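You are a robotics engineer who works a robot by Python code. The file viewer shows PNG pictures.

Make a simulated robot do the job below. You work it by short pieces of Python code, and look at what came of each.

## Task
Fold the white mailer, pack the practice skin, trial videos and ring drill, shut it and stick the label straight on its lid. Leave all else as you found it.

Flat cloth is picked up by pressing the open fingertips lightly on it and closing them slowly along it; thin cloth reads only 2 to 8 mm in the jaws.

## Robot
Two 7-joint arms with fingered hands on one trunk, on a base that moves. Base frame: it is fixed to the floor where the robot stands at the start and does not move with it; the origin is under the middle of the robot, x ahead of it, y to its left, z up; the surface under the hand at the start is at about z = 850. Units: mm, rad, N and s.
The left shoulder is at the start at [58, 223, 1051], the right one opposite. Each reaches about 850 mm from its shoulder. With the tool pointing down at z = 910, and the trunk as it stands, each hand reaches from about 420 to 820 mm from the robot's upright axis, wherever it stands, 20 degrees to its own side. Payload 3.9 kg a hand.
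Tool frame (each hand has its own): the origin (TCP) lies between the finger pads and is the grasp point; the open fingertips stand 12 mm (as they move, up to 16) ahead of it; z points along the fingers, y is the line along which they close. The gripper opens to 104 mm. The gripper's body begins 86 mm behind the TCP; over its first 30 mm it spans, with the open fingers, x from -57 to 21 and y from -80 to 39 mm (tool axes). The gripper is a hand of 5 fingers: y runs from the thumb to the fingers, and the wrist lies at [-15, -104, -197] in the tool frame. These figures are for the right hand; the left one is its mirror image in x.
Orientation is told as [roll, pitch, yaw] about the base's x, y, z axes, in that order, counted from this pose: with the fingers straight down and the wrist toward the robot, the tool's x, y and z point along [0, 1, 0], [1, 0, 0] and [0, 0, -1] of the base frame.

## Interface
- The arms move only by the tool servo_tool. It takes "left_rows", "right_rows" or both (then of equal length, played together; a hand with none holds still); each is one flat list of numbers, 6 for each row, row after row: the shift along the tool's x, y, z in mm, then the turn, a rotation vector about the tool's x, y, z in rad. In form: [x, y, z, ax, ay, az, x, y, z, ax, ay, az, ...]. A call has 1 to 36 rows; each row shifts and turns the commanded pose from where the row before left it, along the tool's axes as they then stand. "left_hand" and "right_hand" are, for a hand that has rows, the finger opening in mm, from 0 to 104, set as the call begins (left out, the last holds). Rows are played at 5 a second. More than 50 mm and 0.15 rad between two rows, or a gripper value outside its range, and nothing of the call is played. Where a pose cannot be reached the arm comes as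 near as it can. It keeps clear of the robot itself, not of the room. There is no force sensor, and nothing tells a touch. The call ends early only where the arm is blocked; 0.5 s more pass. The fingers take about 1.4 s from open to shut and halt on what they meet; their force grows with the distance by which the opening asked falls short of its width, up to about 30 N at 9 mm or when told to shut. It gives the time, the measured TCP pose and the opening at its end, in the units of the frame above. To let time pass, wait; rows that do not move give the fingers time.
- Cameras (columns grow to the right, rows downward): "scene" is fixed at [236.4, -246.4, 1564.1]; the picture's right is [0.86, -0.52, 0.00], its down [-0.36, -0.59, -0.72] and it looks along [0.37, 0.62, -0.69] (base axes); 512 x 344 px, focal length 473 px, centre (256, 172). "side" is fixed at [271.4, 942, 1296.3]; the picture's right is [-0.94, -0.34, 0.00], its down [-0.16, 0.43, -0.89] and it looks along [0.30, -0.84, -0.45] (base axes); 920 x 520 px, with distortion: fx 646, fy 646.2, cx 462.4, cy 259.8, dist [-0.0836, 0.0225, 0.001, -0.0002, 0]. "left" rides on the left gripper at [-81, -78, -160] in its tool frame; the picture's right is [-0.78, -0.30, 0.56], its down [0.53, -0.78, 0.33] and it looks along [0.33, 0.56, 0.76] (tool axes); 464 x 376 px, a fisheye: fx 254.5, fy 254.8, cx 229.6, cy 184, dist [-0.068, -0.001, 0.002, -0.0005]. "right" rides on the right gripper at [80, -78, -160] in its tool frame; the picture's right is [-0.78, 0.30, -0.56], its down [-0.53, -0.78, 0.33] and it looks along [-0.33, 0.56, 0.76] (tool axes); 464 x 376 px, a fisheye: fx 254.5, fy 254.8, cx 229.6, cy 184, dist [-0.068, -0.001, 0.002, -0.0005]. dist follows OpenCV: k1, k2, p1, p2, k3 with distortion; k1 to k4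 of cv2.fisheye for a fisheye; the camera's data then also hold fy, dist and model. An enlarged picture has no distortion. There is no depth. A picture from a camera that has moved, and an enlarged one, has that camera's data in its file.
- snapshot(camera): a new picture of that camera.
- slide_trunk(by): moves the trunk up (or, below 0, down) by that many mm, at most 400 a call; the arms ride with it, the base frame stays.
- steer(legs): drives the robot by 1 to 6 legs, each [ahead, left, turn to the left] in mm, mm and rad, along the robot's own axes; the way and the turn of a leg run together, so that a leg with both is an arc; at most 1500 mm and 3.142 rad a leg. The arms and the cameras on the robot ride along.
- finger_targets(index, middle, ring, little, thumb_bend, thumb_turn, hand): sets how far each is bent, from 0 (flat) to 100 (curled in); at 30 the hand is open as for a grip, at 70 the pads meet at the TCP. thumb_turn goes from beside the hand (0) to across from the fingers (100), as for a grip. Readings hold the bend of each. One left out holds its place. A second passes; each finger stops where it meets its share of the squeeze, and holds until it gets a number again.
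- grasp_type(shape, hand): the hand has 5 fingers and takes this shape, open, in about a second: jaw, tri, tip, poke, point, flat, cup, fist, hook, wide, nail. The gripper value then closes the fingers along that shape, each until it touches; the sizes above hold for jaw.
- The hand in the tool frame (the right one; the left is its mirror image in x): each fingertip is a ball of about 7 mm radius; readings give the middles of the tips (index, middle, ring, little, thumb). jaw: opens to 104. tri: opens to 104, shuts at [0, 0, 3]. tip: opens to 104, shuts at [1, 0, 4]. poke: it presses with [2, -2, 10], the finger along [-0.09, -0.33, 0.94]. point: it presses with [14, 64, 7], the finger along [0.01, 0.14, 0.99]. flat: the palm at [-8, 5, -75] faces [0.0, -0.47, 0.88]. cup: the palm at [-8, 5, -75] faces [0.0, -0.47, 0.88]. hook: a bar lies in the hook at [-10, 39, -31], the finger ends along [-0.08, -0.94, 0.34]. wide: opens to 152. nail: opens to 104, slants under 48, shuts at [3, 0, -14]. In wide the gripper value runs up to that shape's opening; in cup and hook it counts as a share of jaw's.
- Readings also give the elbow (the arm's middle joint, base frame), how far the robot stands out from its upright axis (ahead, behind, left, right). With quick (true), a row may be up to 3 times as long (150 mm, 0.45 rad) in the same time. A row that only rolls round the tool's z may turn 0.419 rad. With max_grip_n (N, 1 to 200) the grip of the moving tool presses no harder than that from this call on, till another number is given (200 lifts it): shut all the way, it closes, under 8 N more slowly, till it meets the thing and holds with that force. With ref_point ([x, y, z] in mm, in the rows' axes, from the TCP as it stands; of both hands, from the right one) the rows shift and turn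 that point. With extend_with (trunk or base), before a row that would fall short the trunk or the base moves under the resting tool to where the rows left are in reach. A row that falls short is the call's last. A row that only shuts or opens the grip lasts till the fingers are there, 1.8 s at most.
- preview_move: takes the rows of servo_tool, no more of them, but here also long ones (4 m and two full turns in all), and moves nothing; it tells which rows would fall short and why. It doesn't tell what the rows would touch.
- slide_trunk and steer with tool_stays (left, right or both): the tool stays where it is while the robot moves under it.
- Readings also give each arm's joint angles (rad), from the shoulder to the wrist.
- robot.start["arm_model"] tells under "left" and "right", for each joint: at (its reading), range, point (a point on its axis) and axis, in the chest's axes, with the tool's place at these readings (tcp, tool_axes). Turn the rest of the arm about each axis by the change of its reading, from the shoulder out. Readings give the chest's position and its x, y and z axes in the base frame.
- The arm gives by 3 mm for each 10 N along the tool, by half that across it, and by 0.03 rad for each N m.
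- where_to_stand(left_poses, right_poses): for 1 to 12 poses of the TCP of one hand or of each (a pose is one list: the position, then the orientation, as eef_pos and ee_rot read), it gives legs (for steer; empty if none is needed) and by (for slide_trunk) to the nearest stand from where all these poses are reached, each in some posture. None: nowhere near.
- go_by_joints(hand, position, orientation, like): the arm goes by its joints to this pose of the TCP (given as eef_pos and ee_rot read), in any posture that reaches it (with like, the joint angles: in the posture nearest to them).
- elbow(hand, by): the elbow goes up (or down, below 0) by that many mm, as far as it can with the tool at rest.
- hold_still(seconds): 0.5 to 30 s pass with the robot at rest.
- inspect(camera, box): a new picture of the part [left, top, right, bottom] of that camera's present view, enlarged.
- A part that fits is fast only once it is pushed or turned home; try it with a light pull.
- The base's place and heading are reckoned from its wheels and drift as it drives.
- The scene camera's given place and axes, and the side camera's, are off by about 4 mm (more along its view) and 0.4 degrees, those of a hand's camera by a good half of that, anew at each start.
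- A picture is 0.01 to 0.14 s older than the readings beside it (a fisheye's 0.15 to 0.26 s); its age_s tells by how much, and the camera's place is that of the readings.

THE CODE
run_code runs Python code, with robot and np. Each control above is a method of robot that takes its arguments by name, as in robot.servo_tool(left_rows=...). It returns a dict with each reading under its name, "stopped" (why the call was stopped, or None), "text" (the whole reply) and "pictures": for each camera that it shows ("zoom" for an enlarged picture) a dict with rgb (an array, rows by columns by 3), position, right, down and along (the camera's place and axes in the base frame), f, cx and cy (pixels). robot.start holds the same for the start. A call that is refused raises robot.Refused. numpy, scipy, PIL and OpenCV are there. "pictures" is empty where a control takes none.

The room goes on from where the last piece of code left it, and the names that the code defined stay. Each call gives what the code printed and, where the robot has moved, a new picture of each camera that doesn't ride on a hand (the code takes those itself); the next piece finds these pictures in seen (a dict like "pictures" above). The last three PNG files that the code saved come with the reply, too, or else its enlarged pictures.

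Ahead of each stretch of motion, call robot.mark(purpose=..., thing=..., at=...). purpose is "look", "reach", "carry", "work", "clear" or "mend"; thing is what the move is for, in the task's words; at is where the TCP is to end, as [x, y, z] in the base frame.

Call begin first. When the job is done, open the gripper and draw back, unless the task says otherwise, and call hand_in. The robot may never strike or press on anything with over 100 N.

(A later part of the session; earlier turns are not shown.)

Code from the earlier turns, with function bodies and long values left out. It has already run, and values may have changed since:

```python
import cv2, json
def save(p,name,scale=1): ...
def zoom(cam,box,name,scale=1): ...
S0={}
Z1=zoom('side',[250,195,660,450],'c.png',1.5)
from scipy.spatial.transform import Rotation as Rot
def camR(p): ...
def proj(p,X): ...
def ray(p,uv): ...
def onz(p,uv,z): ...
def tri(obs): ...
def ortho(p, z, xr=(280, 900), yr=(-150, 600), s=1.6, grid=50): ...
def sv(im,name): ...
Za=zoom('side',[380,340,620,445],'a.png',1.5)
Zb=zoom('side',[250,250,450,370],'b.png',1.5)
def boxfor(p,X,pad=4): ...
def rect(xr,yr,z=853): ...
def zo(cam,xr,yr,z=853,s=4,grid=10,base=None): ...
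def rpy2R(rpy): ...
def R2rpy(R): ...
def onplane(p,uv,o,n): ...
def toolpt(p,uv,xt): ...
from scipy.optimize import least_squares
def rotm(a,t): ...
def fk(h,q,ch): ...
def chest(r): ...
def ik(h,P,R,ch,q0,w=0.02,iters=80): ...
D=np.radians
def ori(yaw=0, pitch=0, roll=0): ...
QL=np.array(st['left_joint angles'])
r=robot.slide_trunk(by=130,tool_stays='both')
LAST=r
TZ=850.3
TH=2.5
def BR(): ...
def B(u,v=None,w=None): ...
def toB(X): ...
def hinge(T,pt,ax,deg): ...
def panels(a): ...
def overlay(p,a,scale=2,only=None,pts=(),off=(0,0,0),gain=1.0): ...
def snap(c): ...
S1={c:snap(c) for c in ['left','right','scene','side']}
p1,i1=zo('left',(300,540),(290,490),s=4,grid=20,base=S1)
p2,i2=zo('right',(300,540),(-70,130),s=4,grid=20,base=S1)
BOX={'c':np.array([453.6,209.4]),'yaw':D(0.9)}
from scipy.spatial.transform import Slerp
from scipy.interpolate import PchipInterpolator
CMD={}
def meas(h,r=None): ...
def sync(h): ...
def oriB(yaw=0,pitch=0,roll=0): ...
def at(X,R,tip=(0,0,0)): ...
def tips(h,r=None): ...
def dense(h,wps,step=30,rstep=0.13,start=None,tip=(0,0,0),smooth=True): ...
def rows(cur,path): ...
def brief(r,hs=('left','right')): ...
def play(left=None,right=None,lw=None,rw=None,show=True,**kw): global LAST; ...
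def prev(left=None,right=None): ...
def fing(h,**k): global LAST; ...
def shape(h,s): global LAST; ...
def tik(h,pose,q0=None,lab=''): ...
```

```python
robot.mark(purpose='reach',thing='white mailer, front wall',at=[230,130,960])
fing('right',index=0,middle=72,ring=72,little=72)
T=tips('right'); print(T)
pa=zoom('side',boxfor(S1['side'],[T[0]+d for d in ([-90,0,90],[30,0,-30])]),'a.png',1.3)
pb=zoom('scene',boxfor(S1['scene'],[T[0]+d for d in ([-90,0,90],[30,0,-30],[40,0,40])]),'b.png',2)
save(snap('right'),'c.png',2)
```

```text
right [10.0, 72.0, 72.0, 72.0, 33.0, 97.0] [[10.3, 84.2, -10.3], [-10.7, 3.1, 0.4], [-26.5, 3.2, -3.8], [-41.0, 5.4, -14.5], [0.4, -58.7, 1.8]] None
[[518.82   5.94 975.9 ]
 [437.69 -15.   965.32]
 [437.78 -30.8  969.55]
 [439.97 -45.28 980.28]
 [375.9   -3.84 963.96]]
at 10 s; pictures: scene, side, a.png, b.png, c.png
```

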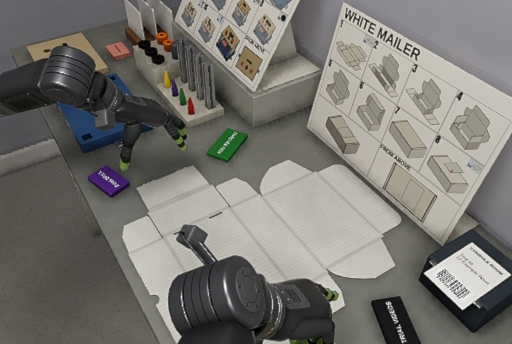

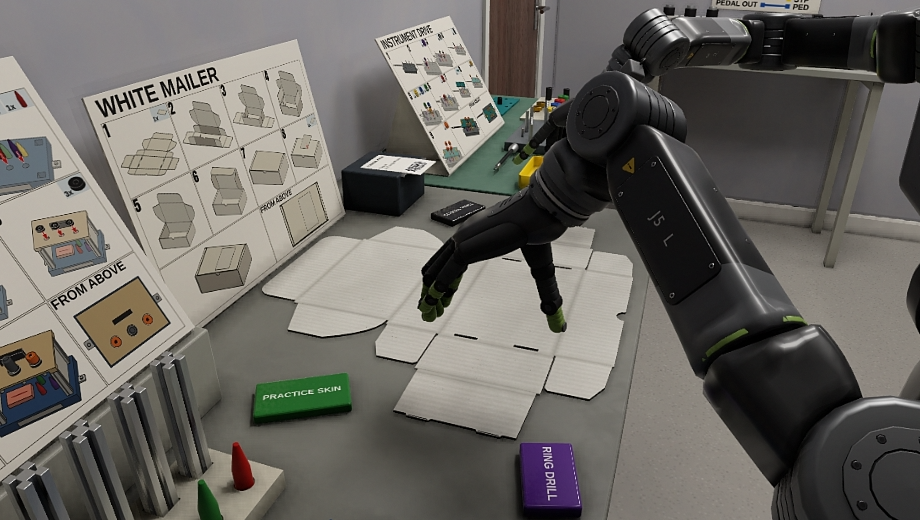

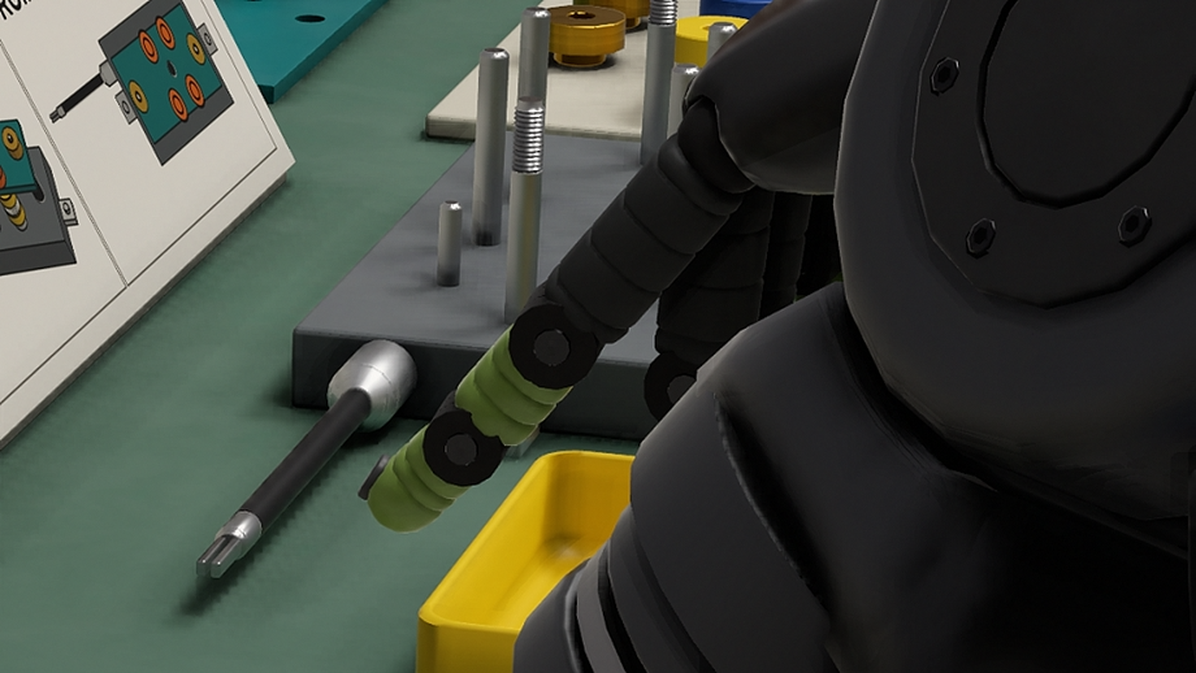

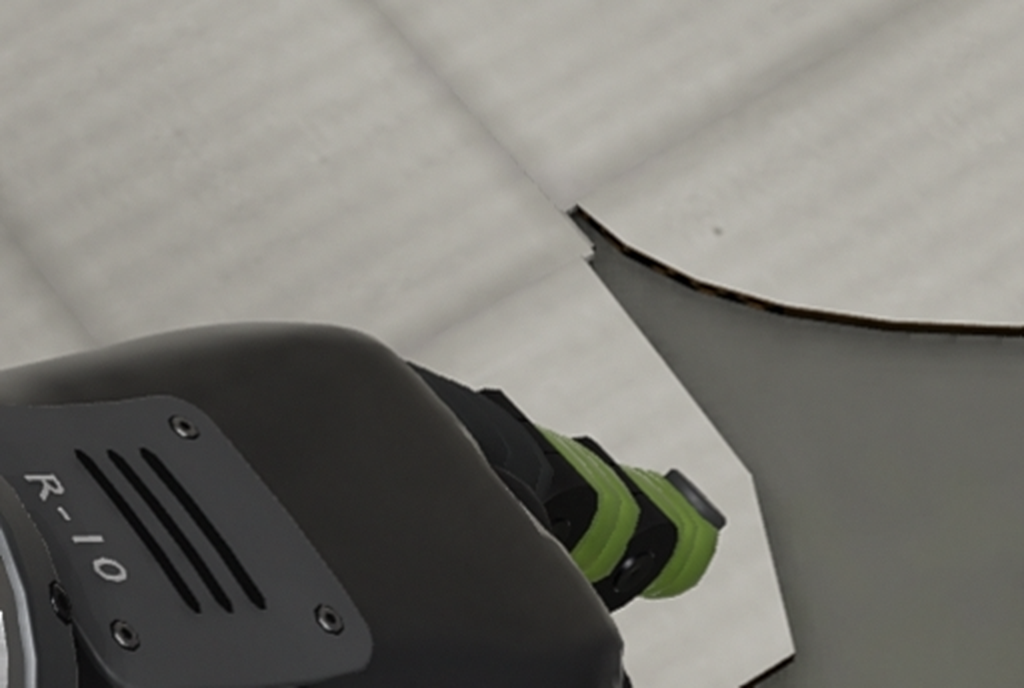

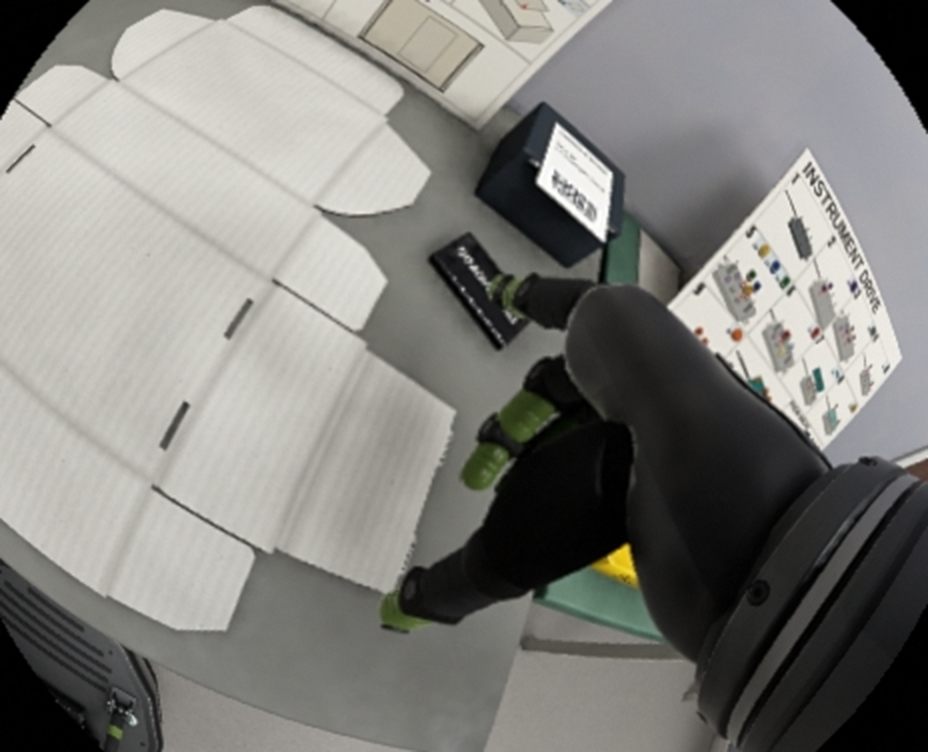

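```python
PL,RL=meas('right')
r=robot.snapshot(camera='side'); print(r['text'])
for n,uv,xt in [('MCP',(715,140),12),('PIP',(552,347),19),('DIP',(461,448),18),('tip',(402,497),10.3),('nail0',(362,497),10.3),('nail1',(383,457),10.3),('bot',(402,531),10.3)]:
    print(n,toolpt(pa,np.array(uv)/1.3,xt))
pa2=zoom('side',boxfor(S1['side'],[T[0]+d for d in ([-15,0,15],[15,0,-15])]),'a.png',1.5)
pb2=zoom('scene',boxfor(S1['scene'],[T[0]+d for d in ([-15,0,15],[15,0,-15])]),'b.png',2)
print(pa2['f'],pb2['f'])
```

```text
taken
MCP [[ 12.   33.5 -80.3]]
PIP [[ 19.   58.2 -43.7]]
DIP [[ 18.   73.9 -23.5]]
tip [[ 10.3  86.3 -10.7]]
nail0 [[10.3 93.7 -9.9]]
nail1 [[ 10.3  90.1 -17.7]]
bot [[10.3 86.  -4.4]]
9721.8 7561.1
at 10 s; pictures: a.png, b.png
```

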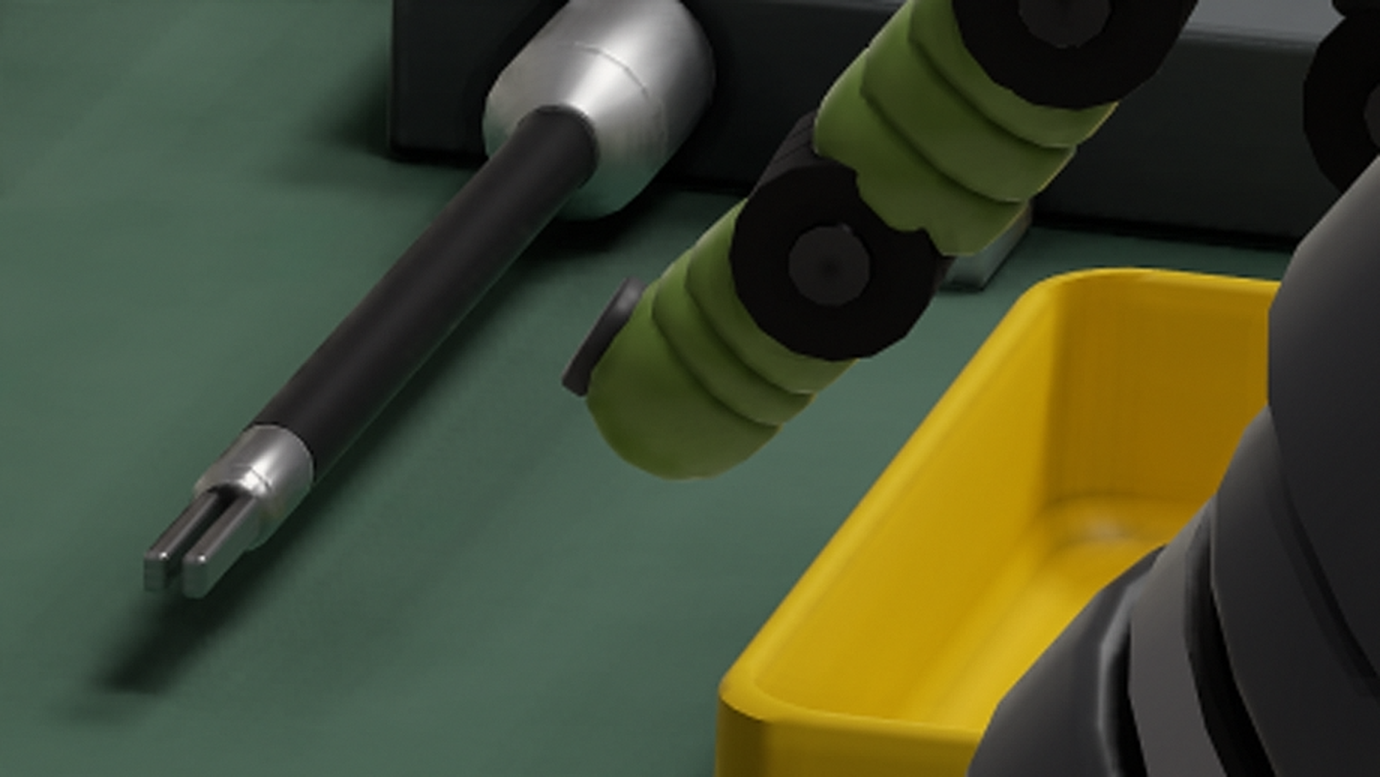

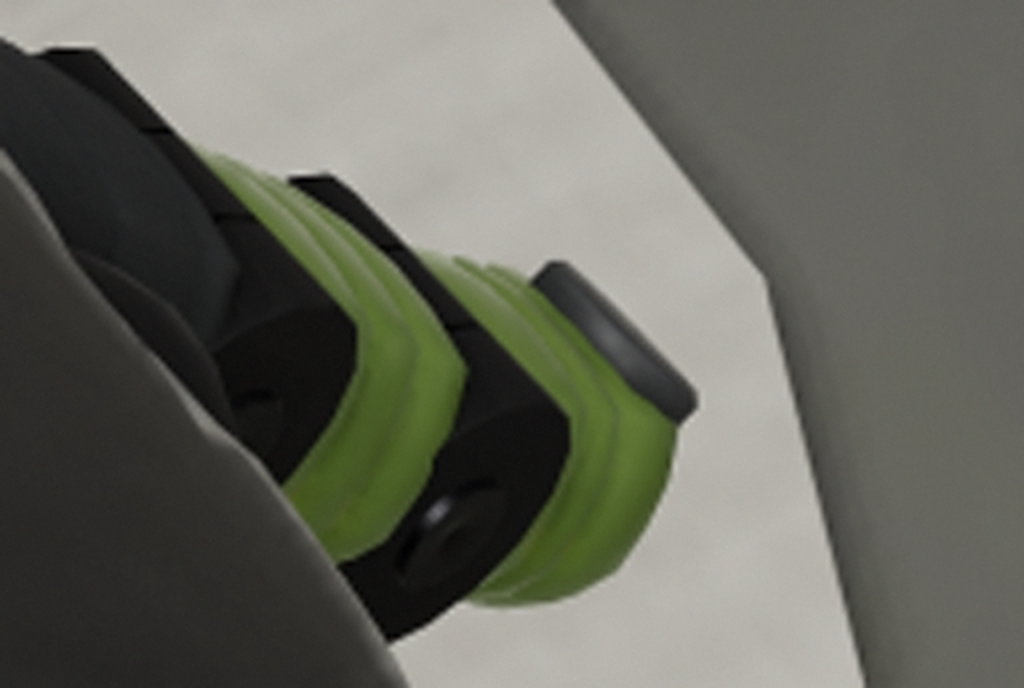

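```python
TIP=np.array([10.3,84.2,-10.3])
pre=at(B(-160,-65,100),oriB(0,-38),TIP)
q=tik('right',pre)
robot.mark(purpose='reach',thing='white mailer, front wall',at=[float(x) for x in pre[0]])
r=robot.go_by_joints(hand='right',position=[float(x) for x in pre[0]],orientation=[float(x) for x in R2rpy(pre[1])],like=[float(x) for x in q]); LAST=r
CMD['right']=pre; brief(r); print(r['right_fingertips'],r['right_elbow'])
```

```text
right ok 0.35 [ 1.84  0.59 -1.74  2.16  1.73 -1.43  1.53] el [ 234. -183. 1253.] wr [ 261.  116. 1214.]
t 15.5 stopped None
  left box [-29.  218.3 114.5] rpy [-0.1  0.1 -0.1] meas-cmd [-0.3  0.5  0.7] [-0.1 -0.1  0. ] w 103.3 bend [30.0, 30.0, 30.0, 30.0, 30.0, 97.0] q [ 0.84  0.79 -0.7   2.06  0.7  -1.61  0.83]
  right box [-232.4  -74.4  142.9] rpy [-0.1 37.9  0.9] meas-cmd [ 0.3  0.9 -0.8] [-0.1 -0.1  0.1] w 143.2 bend [0.0, 72.0, 72.0, 72.0, 33.0, 97.0] q [ 1.8   0.6  -1.7   2.17  1.72 -1.47  1.53]
[[12.1, 96.0, -24.9], [-10.7, 3.1, 0.4], [-26.5, 3.2, -3.8], [-41.0, 5.4, -14.5], [0.4, -58.7, 1.8]] [231.9, -185.2, 1243.1]
at 15 s; pictures: scene, side
```

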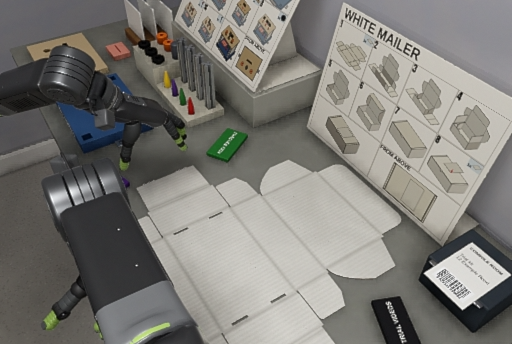

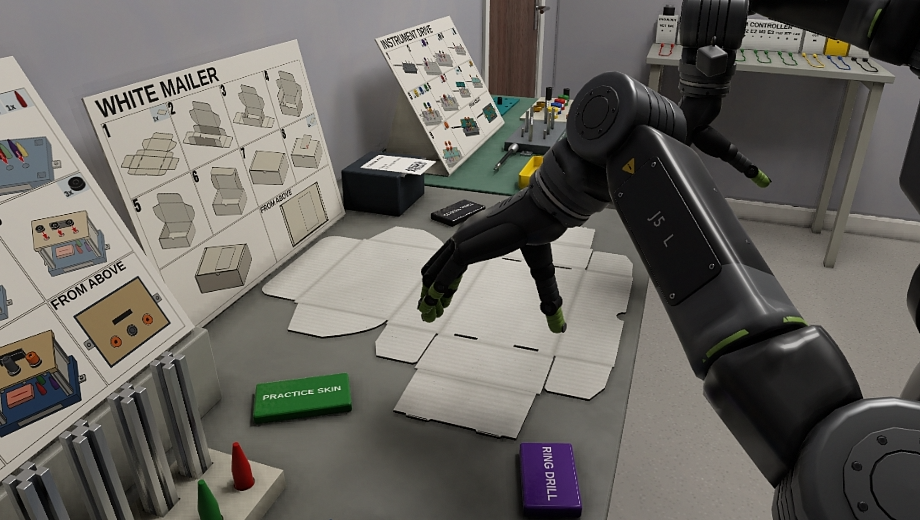

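```python
TIP=np.array(LAST['right_fingertips'][0])
RH=oriB(-90)
pl=dense('left',[at(B(5,110,75),oriB(-60)),at(B(15,48,28),RH),(B(15,48,15),RH,7)],step=30)
pr=dense('right',[at(B(-156,-65,30),oriB(0,-48),TIP)+(8,),at(B(-155,-65,11),oriB(0,-48),TIP)+(4,)],tip=TIP)
print(len(pl),len(pr)); prev(pl,pr)
```

```text
15 15
every row is in reach
left fingertips at the last pose, as now bent (base frame): [[461.0, 199.0, 864.0], [478.0, 199.0, 863.0], [495.0, 198.0, 867.0], [510.0, 201.0, 886.0], [465.0, 316.0, 865.0]]
right fingertips at the last pose, as now bent (base frame): [[300.0, 142.0, 861.0], [220.0, 118.0, 914.0], [222.0, 102.0, 916.0], [232.0, 88.0, 922.0], [176.0, 128.0, 958.0]]
at 15 s; pictures: scene, side
```

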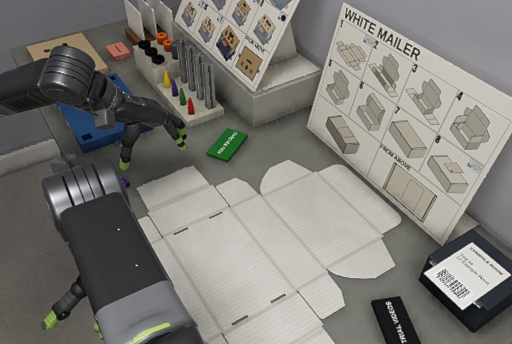

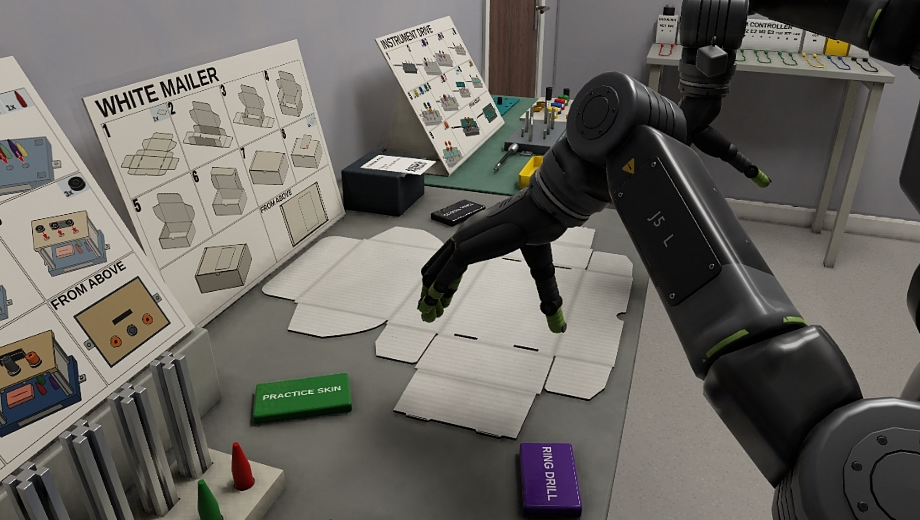

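```python
def mk(purpose,thing,pose): robot.mark(purpose=purpose,thing=thing,at=[round(float(x),1) for x in pose[0]])
mk('reach','white mailer, front wall',pr[-1])
play(pl,pr); print(toB(tips('left')),toB(tips('right'))[0])
def zat(cam,X,rad,name,scale=1,a=None,pts=(),gain=1.0):
    p0=snap(cam); X=np.array(X,float)
    b=boxfor(p0,[X+s*rad*np.array(p0[k]) for s in (-1,1) for k in ('right','down')],pad=0)
    p=robot.inspect(camera=cam,box=b)['pictures']['zoom']; sv(overlay(p,a,scale,pts=pts,gain=gain),name); return p
zat('right',tips('right')[0],40,'a.png',2)
zat('side',tips('right')[0],60,'b.png',1.3)
sv(overlay(snap('left'),{},2),'c.png')
```

```text
t 19.5 stopped None
  left box [14.1 47.4 17.4] rpy [ -0.3  -0.2 -89.1] meas-cmd [-0.9 -0.6  2.4] [-0.2  0.3  0. ] w 103.3 bend [30.0, 30.0, 30.0, 30.0, 30.0, 97.0] q [ 1.01  0.34 -0.9   1.22  1.41 -1.35 -0.94]
  right box [-237.1  -77.3   66. ] rpy [ 0.2 48.1  1. ] meas-cmd [ 0.6 -0.2  0.3] [ 0.2  0.1 -0. ] w 143.2 bend [0.0, 72.0, 72.0, 72.0, 34.0, 97.0] q [ 1.62  0.58 -1.81  2.04  1.68 -1.38  1.41]
[[  8.54 -10.43  14.76]
 [ 24.83 -11.53  13.38]
 [ 42.05 -12.81  17.8 ]
 [ 56.95 -10.24  36.32]
 [ 14.43 106.68  15.56]] [-154.52  -65.09   11.17]
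at 20 s; pictures: scene, side, a.png, b.png, c.png
```

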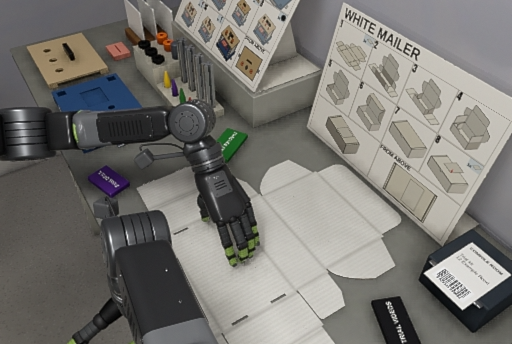

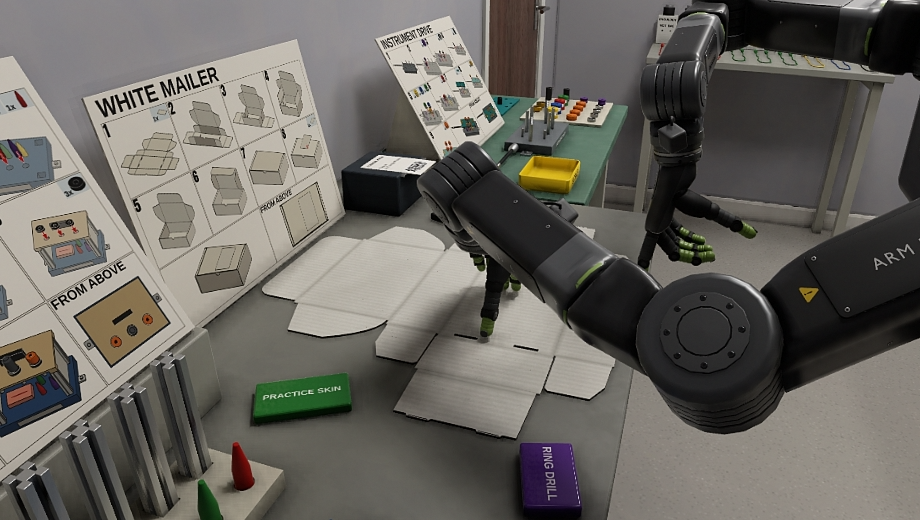

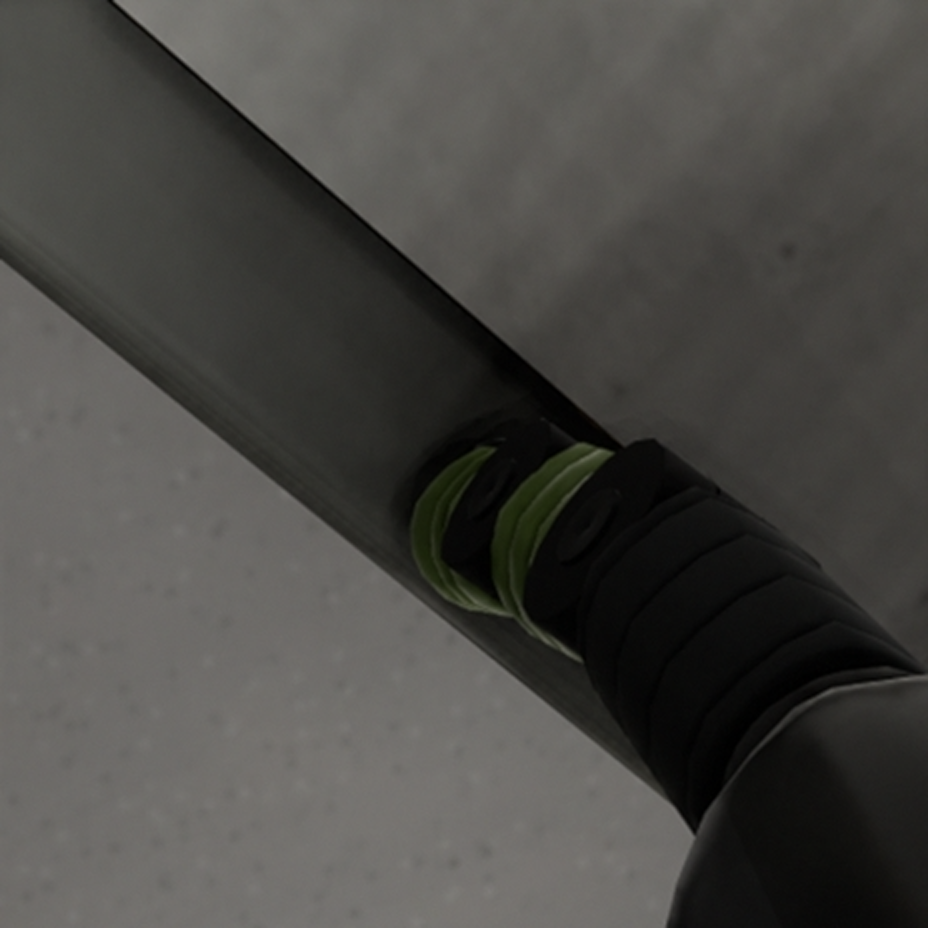

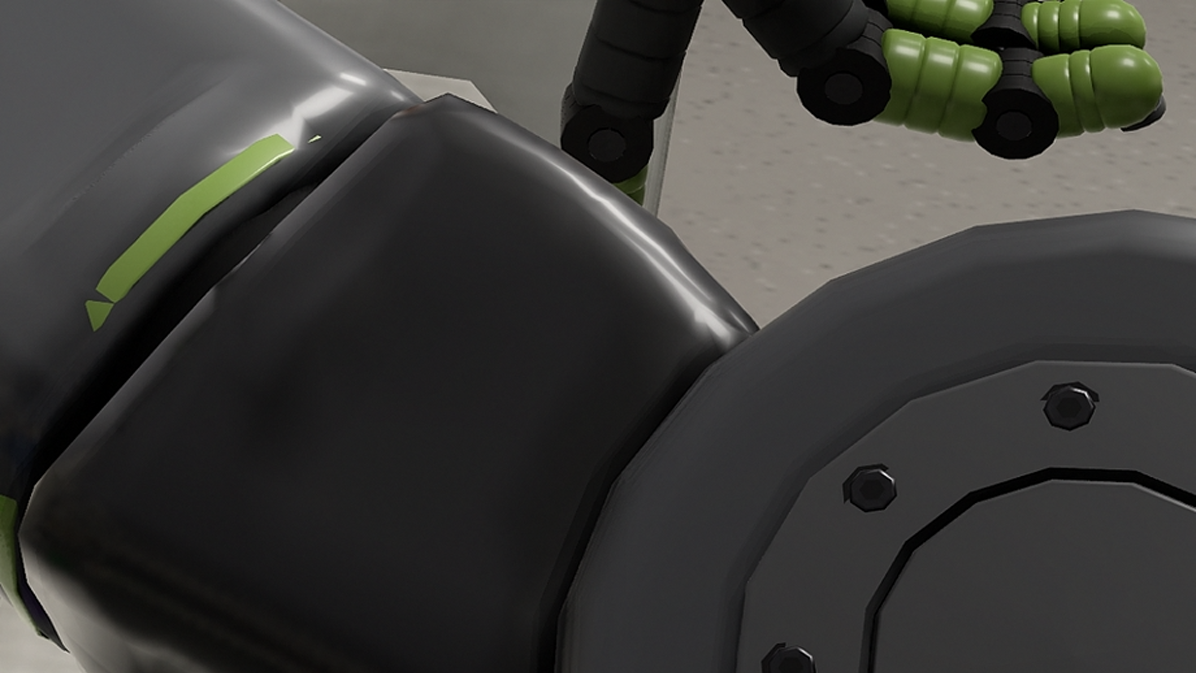

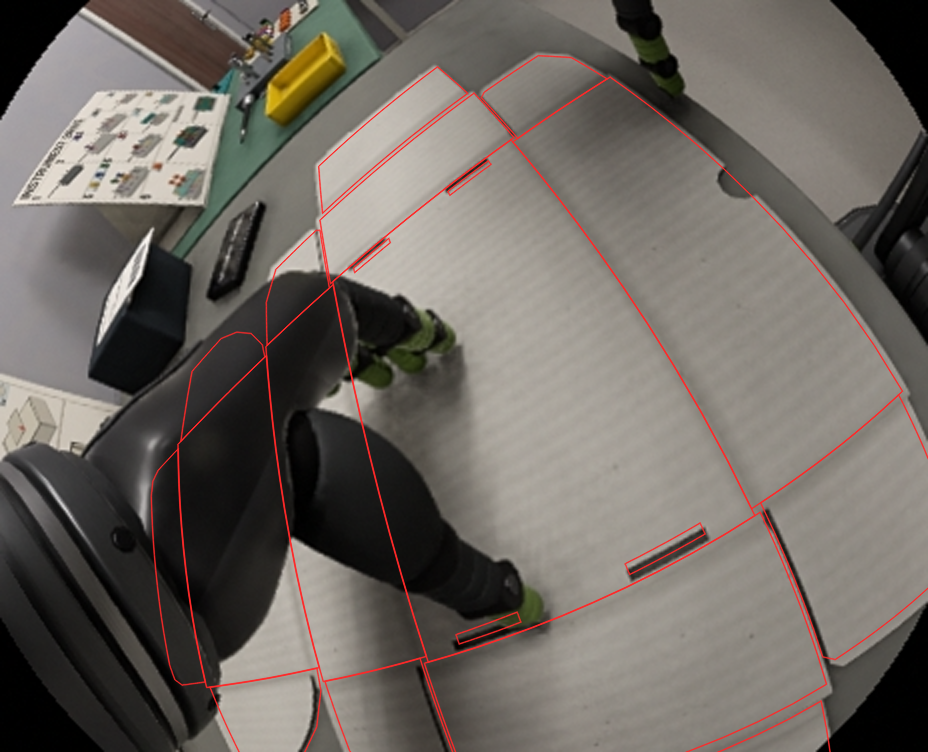

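```python
S2={c:snap(c) for c in ['left','right','scene','side']}
def slotc(p,s,k,z=853):
    c=B(k*38,s*110,0); im=ortho(p,z,(c[0]-25,c[0]+25),(c[1]-12,c[1]+12),6,0).astype(float).mean(2)
    bg=np.percentile(im,70); m=np.clip(bg*0.8-im,0,None); 
    if m.sum()<1: return None
    rr,cc=np.mgrid[:im.shape[0],:im.shape[1]]; X=np.array([c[0]+25-(m*rr).sum()/m.sum()/6,c[1]+12-(m*cc).sum()/m.sum()/6,z])
    return X,proj(p,X)
for s,k in [(1,-1),(1,1),(-1,-1),(-1,1)]:
    print(s,k)
    for nm,p in [('L0',S0['left']),('L1',S1['left']),('L2',S2['left']),('R0',S0['right']),('R1',S1['right']),('R2',S2['right']),('sc',S2['scene']),('sd',S1['side'])]:
        o=slotc(p,s,k)
        if o is not None:
            d=ray(p,o[1])[0]; print('   ',nm,toB(o[0]).round(1),'per mm up',(d[:2]/d[2]).round(2))
sv(overlay(S2['right'],{},2),'a.png')
sv(ortho(S2['left'],853,(280,620),(-80,420),2.4,20),'b.png')
```

```text
1 -1
    L0 [-37.1 109.8   2.7] per mm up [-0.27  0.11]
    L1 [-38.1 110.5   2.7] per mm up [-0.26  0.1 ]
    L2 [-38.4 112.5   2.7] per mm up [-0.16  0.08]
    sc [-46.1 112.7   2.7] per mm up [-0.24 -0.8 ]
    sd [-34.6 109.2   2.7] per mm up [-0.33  1.41]
1 1
    L0 [ 39.1 110.    2.7] per mm up [-0.55  0.1 ]
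    L1 [ 38.4 110.6   2.7] per mm up [-0.54  0.1 ]
    L2 [ 34.5 106.    2.7] per mm up [-0.58  0.11]
    R0 [ 24.1 114.3   2.7] per mm up [-0.43 -0.9 ]
    R1 [ 23.  113.4   2.7] per mm up [-0.43 -0.91]
    sc [ 27.6 111.6   2.7] per mm up [-0.34 -0.8 ]
    sd [ 40.9 109.5   2.7] per mm up [-0.5  1.4]
-1 -1
    L2 [ -38.4 -112.     2.7] per mm up [-0.18  1.36]
    R0 [ -36.6 -109.3    2.7] per mm up [-0.22 -0.08]
    R1 [ -37.7 -110.1    2.7] per mm up [-0.22 -0.08]
    R2 [ -36.1 -114.2    2.7] per mm up [-0.6  0.5]
    sc [ -40.6 -109.2    2.7] per mm up [-0.25 -0.49]
    sd [ -22.6 -108.3    2.7] per mm up [-0.36  1.9 ]
-1 1
    L0 [  38.8 -110.4    2.7] per mm up [-0.56  0.92]
    L1 [  37.6 -108.9    2.7] per mm up [-0.55  0.91]
    L2 [  48.9 -108.1    2.7] per mm up [-0.68  1.33]
    R0 [  38.2 -109.2    2.7] per mm up [-0.5  -0.08]
    R1 [  37.7 -110.2    2.7] per mm up [-0.49 -0.09]
    R2 [  40.5 -114.3    2.7] per mm up [-0.93  0.49]
    sc [  36.4 -109.1    2.7] per mm up [-0.36 -0.49]
    sd [  32.2 -112.8    2.7] per mm up [-0.49  1.91]
at 20 s; pictures: a.png, b.png
```

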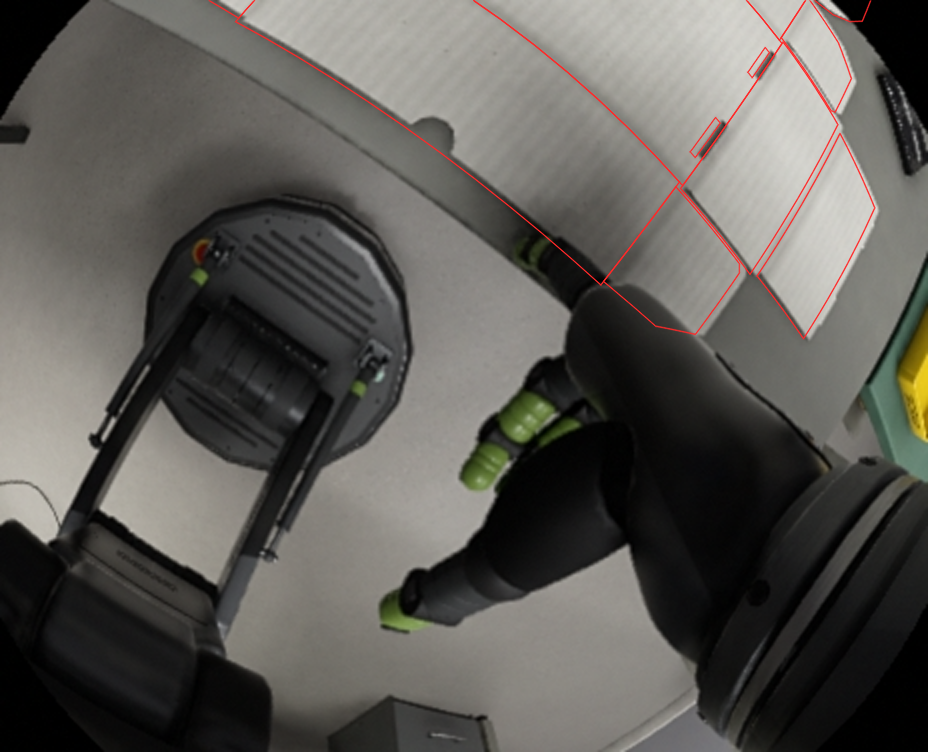

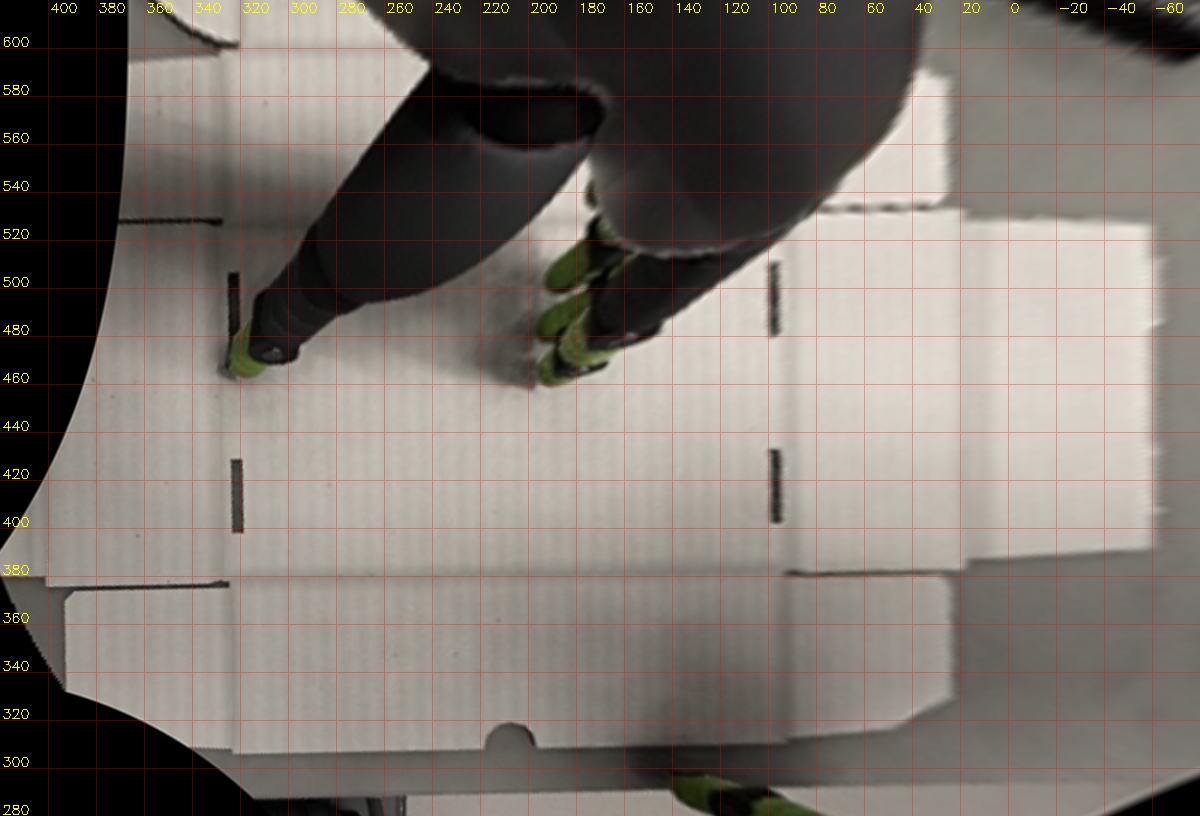

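```python
from scipy.ndimage import map_coordinates, gaussian_filter1d
EDG=[] # (p0,p1) in box uv, white on the left of p0->p1 is decided by 'out'
def E(a,b,out): EDG.append((np.array(a,float),np.array(b,float),np.array(out,float)))
E((-143.8,-108),(-143.8,-16),(-1,0));E((-143.8,16),(-143.8,108),(-1,0));E((349,-75),(349,75),(1,0))
for s in (1,-1):
    for k in (1,-1):
        E((k*83,s*181),(k*122,s*181),(0,s)); E((k*141.3,s*118),(k*139.7,s*151),(k,0)); E((k*128,s*177),(k*137.5,s*159),(k*.89,s*.46))
        E((k*69.8,s*199),(k*66.8,s*260),(k,0))
        E((k*27,s*107.8),(k*49,s*107.8),(0,s)); E((k*27,s*112.2),(k*49,s*112.2),(0,-s))
    E((-20,s*265),(20,s*265),(0,s)); E((209,s*167.5),(251,s*167.5),(0,s)); E((258,s*161),(275,s*111),(.95,s*.32)); E((288,s*100.5),(326,s*100.5),(0,s))
def edgeobs(p,z=853,rng=8):
    g=np.asarray(p['rgb']).astype(float).mean(2); H,W=g.shape; obs=[]
    for ei,(a,b,o) in enumerate(EDG):
        slot=abs(abs(a[1])-110)<3 and abs(a[0])<60
        for t in np.linspace(0,1,6):
            q=a+(b-a)*t; ss=np.arange(-rng,rng+.01,.25); X=B(np.c_[q+ss[:,None]*o,np.full(len(ss),z-TZ)]); uv=proj(p,X)
            if uv.min()<4 or uv[:,0].max()>W-4 or uv[:,1].max()>H-4: continue
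            if p.get('model')=='fisheye' and np.hypot(uv[0,0]-p['cx'],uv[0,1]-p['cy'])>235: continue
            v=map_coordinates(g,[uv[:,1]-.5,uv[:,0]-.5],order=3); d=-np.gradient(gaussian_filter1d(v,2)); i=d.argmax()
            if i<6 or i>len(ss)-7: continue
            if v[:i-3].mean()<125 or v[max(0,i-8):i].max()-v[i:i+9].min()<25: continue
            if not slot and v[-4:].mean()<55: continue
            f=(d[i-1]-d[i+1])/(2*(d[i-1]-2*d[i]+d[i+1])); obs.append((ei,uv[i]+f*(uv[i+1]-uv[i-1])/2))
    return obs
VIEWS=[('left',S0['left'],0),('left',S1['left'],1),('left',S2['left'],1),('right',S0['right'],0),('right',S1['right'],1),('right',S2['right'],1),('scene',S2['scene'],0),('scene',S0['scene'],0),('side',S1['side'],0),('side',Z1,0),('side',Za,0),('side',Zb,0),('left',p1,1),('right',p2,1)]
OBS=[edgeobs(v[1]) for v in VIEWS]; print([len(o) for o in OBS])
CN=['left','right','scene','side']
def corr(p,x6):
    q=dict(p); Rc=camR(p); q['position']=np.array(p['position'])+Rc.T@x6[:3]; Rn=Rot.from_rotvec(Rc.T@x6[3:]).as_matrix()@Rc.T
    q['right'],q['down'],q['along']=Rn[:,0],Rn[:,1],Rn[:,2]; return q
def resid(x):
    z=x[0]; odo=x[1:4]; cams=x[4:28].reshape(4,6); ln=x[28:].reshape(-1,2); out=[]
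    for (c,p,mv),ob in zip(VIEWS,OBS):
        if not ob: continue
        q=corr(p,cams[CN.index(c)]); X=toB(onz(q,np.array([o[1] for o in ob]),z))[:,:2]
        if not mv: X=X+odo[:2]+odo[2]*np.c_[-X[:,1],X[:,0]]
        for (ei,_),xx in zip(ob,X):
            a,b,o=EDG[ei]; t=(b-a)/np.linalg.norm(b-a); n=np.array([-t[1],t[0]]); n*=np.sign(n@o)
            out.append(((xx-a)@n-ln[ei,0]-ln[ei,1]*((xx-(a+b)/2)@t))/0.6)
    out=np.array(out); out=np.sign(out)*np.sqrt(2*np.log1p(out**2/2))*0.6
    pri=np.r_[odo/[3,3,.005],(cams/np.array([[1.5]*3+[.0028]*3]*2+[[2.7]*3+[.0045]*3]*2)).ravel(),(ln/[6,.03]).ravel()]
    return np.r_[out,pri]
x0=np.zeros(28+2*len(EDG)); x0[0]=854
sol=least_squares(resid,x0,x_scale=np.r_[1,1,1,.003,np.tile([1,1,1,.003,.003,.003],4),np.tile([1,.01],len(EDG))],max_nfev=25)
x=sol.x; C=np.linalg.inv(sol.jac.T@sol.jac); print('z',x[0],'+-',C[0,0]**.5,'odo',x[1:4],sol.cost)
for i,c in enumerate(CN): print(c,x[4+6*i:7+6*i],np.degrees(x[7+6*i:10+6*i]))
for (a,b,o),l in zip(EDG,x[28:].reshape(-1,2)): print(((a+b)/2).round(0),o,l[0].round(1),end=' | ')
```

```text
[112, 116, 91, 115, 118, 59, 122, 135, 176, 164, 53, 39, 80, 86]
z 855.6703344297968 +- 0.8512225418540128 odo [-1.21 -0.29 -0.  ] 133.59569915927494
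left [-0.62  0.83  3.25] [ 0.03  0.18 -0.32]
right [-2.13 -3.09 -0.26] [ 0.27 -0.11 -0.24]
scene [-1.04  0.03 10.06] [ 0.2   0.13 -0.25]
side [1.22 0.66 2.21] [ 0.06  0.06 -0.05]
[-144.  -62.] [-1.  0.] -2.7 | [-144.   62.] [-1.  0.] -2.1 | [349.   0.] [1. 0.] -4.0 | [102. 181.] [0. 1.] 1.1 | [140. 134.] [1. 0.] -2.9 | [133. 168.] [0.89 0.46] -2.1 | [ 68. 230.] [1. 0.] -2.3 | [ 38. 108.] [0. 1.] 1.7 | [ 38. 112.] [ 0. -1.] -1.7 | [-102.  181.] [0. 1.] 0.1 | [-140.  134.] [-1.  0.] -1.8 | [-133.  168.] [-0.89  0.46] -1.4 | [-68. 230.] [-1.  0.] -0.5 | [-38. 108.] [0. 1.] 1.3 | [-38. 112.] [ 0. -1.] -1.4 | [  0. 265.] [0. 1.] -1.0 | [230. 168.] [0. 1.] 1.8 | [266. 136.] [0.95 0.32] -2.9 | [307. 100.] [0. 1.] 3.2 | [ 102. -181.] [ 0. -1.] -5.2 | [ 140. -134.] [1. 0.] -1.9 | [ 133. -168.] [ 0.89 -0.46] -3.7 | [  68. -230.] [1. 0.] -0.4 | [  38. -108.] [ 0. -1.] -4.0 | [  38. -112.] [0. 1.] 4.0 | [-102. -181.] [ 0. -1.] -4.0 | [-140. -134.] [-1.  0.] -3.2 | [-133. -168.] [-0.89 -0.46] -4.5 | [ -68. -230.] [-1.  0.] -3.0 | [ -38. -108.] [ 0. -1.] -3.6 | [ -38. -112.] [0. 1.] 3.7 | [   0. -265.] [ 0. -1.] -6.3 | [ 230. -168.] [ 0. -1.] -5.8 | [ 266. -136.] [ 0.95 -0.32] -4.4 | [ 307. -100.] [ 0. -1.] -5.4 |
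at 20 s; pictures: none, as the robot has not moved
```

```python
def rel(h,du=0,dv=0,dw=0,base=None):
    P,R=base or CMD[h]; return (P+BR()@np.array([du,dv,dw],float),R)
mk('reach','white mailer, front wall',rel('right',dw=-2.5))
play([rel('left',dw=-1.5),rel('left',dw=-2.5)],[rel('right',dw=-1.5),rel('right',dw=-2.5)]); print(toB(tips('left')),toB(tips('right'))[0])
p=zat('left',tips('right')[0],25,'a.png',2)
```

```text
t 20.2 stopped None
  left box [13.2 48.3 14.1] rpy [ -0.3  -0.2 -89.1] meas-cmd [-1.8  0.3  1.6] [-0.2  0.3  0. ] w 103.3 bend [30.0, 30.0, 30.0, 30.0, 30.0, 97.0] q [ 1.    0.34 -0.9   1.22  1.41 -1.35 -0.94]
  right box [-238.1  -76.9   63.4] rpy [ 0.2 48.1  1. ] meas-cmd [-0.4  0.2  0.2] [ 0.2  0.1 -0. ] w 143.2 bend [0.0, 72.0, 72.0, 72.0, 34.0, 97.0] q [ 1.62  0.58 -1.81  2.04  1.67 -1.38  1.41]
[[  7.55  -9.51  11.46]
 [ 23.84 -10.62  10.08]
 [ 41.07 -11.9   14.5 ]
 [ 55.96  -9.32  33.02]
 [ 13.45 107.59  12.26]] [-155.51  -64.68    8.57]
at 20 s; pictures: scene, side, a.png
```

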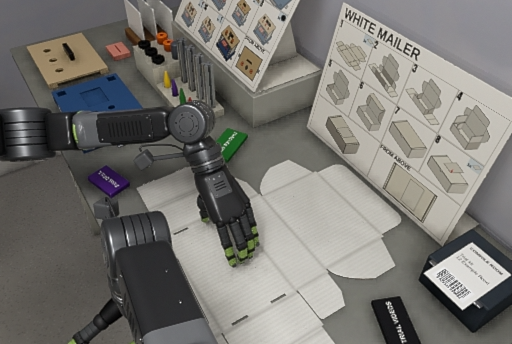

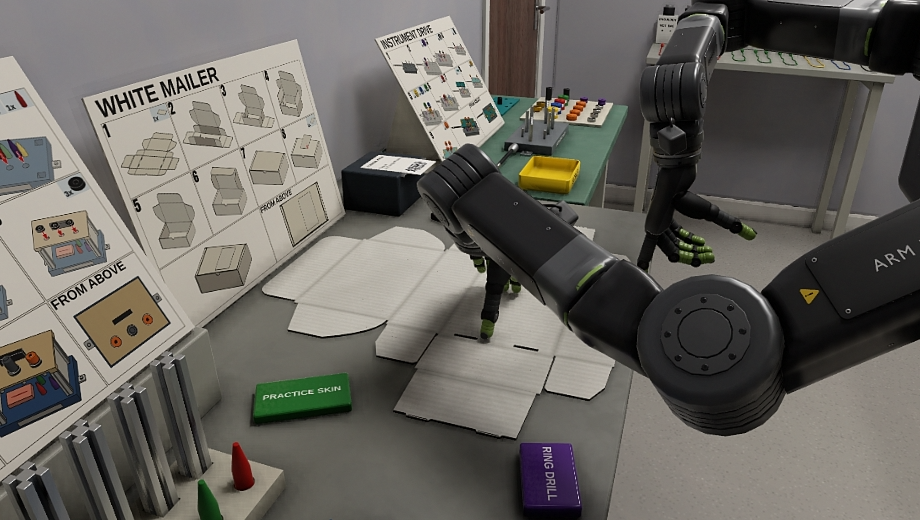

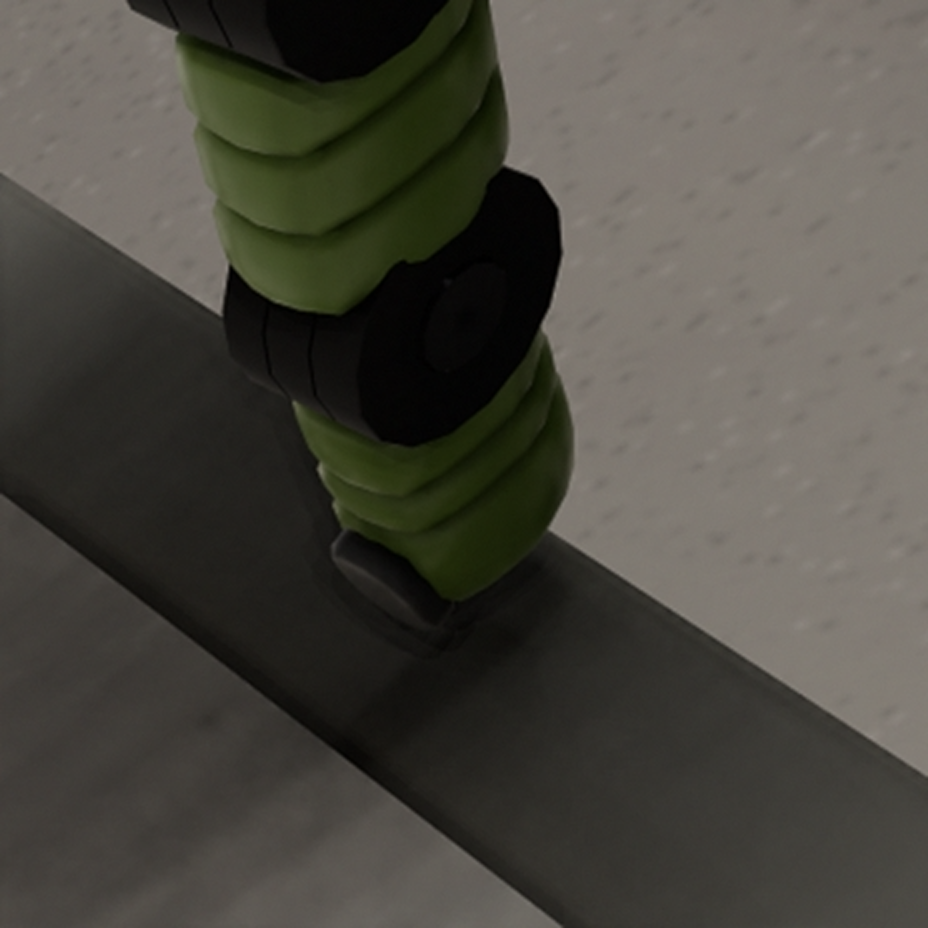

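```python
play([rel('left',dw=-2.5),rel('left',dw=-4.5)],[rel('right',du=1,dw=-1.5),rel('right',du=2,dw=-3)]); print(toB(tips('left')),toB(tips('right'))[0]); print(LAST['left_fingertips'],LAST['right_fingertips'][0])
p=zat('left',tips('right')[0],25,'a.png',2)
```

```text
t 21.1 stopped None
  left box [14.6 48.7 12.7] rpy [ -0.   -1.  -89.2] meas-cmd [-0.4  0.7  4.7] [-1.  -0.  -0.1] w 103.0 bend [30.0, 30.0, 30.0, 30.0, 30.0, 97.0] q [ 1.    0.34 -0.89  1.21  1.41 -1.34 -0.96]
  right box [-235.3  -75.5   61.2] rpy [ 0.3 47.8  1.3] meas-cmd [0.4 1.6 1. ] [ 0.2 -0.2  0.1] w 142.1 bend [1.0, 72.0, 72.0, 72.0, 34.0, 97.0] q [ 1.61  0.58 -1.81  2.03  1.66 -1.38  1.41]
[[  8.86  -9.15  10.78]
 [ 24.25 -10.     9.9 ]
 [ 42.35 -11.56  14.02]
 [ 57.16  -8.77  32.58]
 [ 14.98 107.94  10.09]] [-153.83  -62.82    6.66]
[[-5.6, 57.8, 2.9], [9.8, 58.6, 3.8], [27.9, 60.2, -0.3], [42.7, 57.7, -18.9], [0.3, -59.3, 1.6]] [12.3, 95.2, -23.7]
at 21 s; pictures: scene, side, a.png
```

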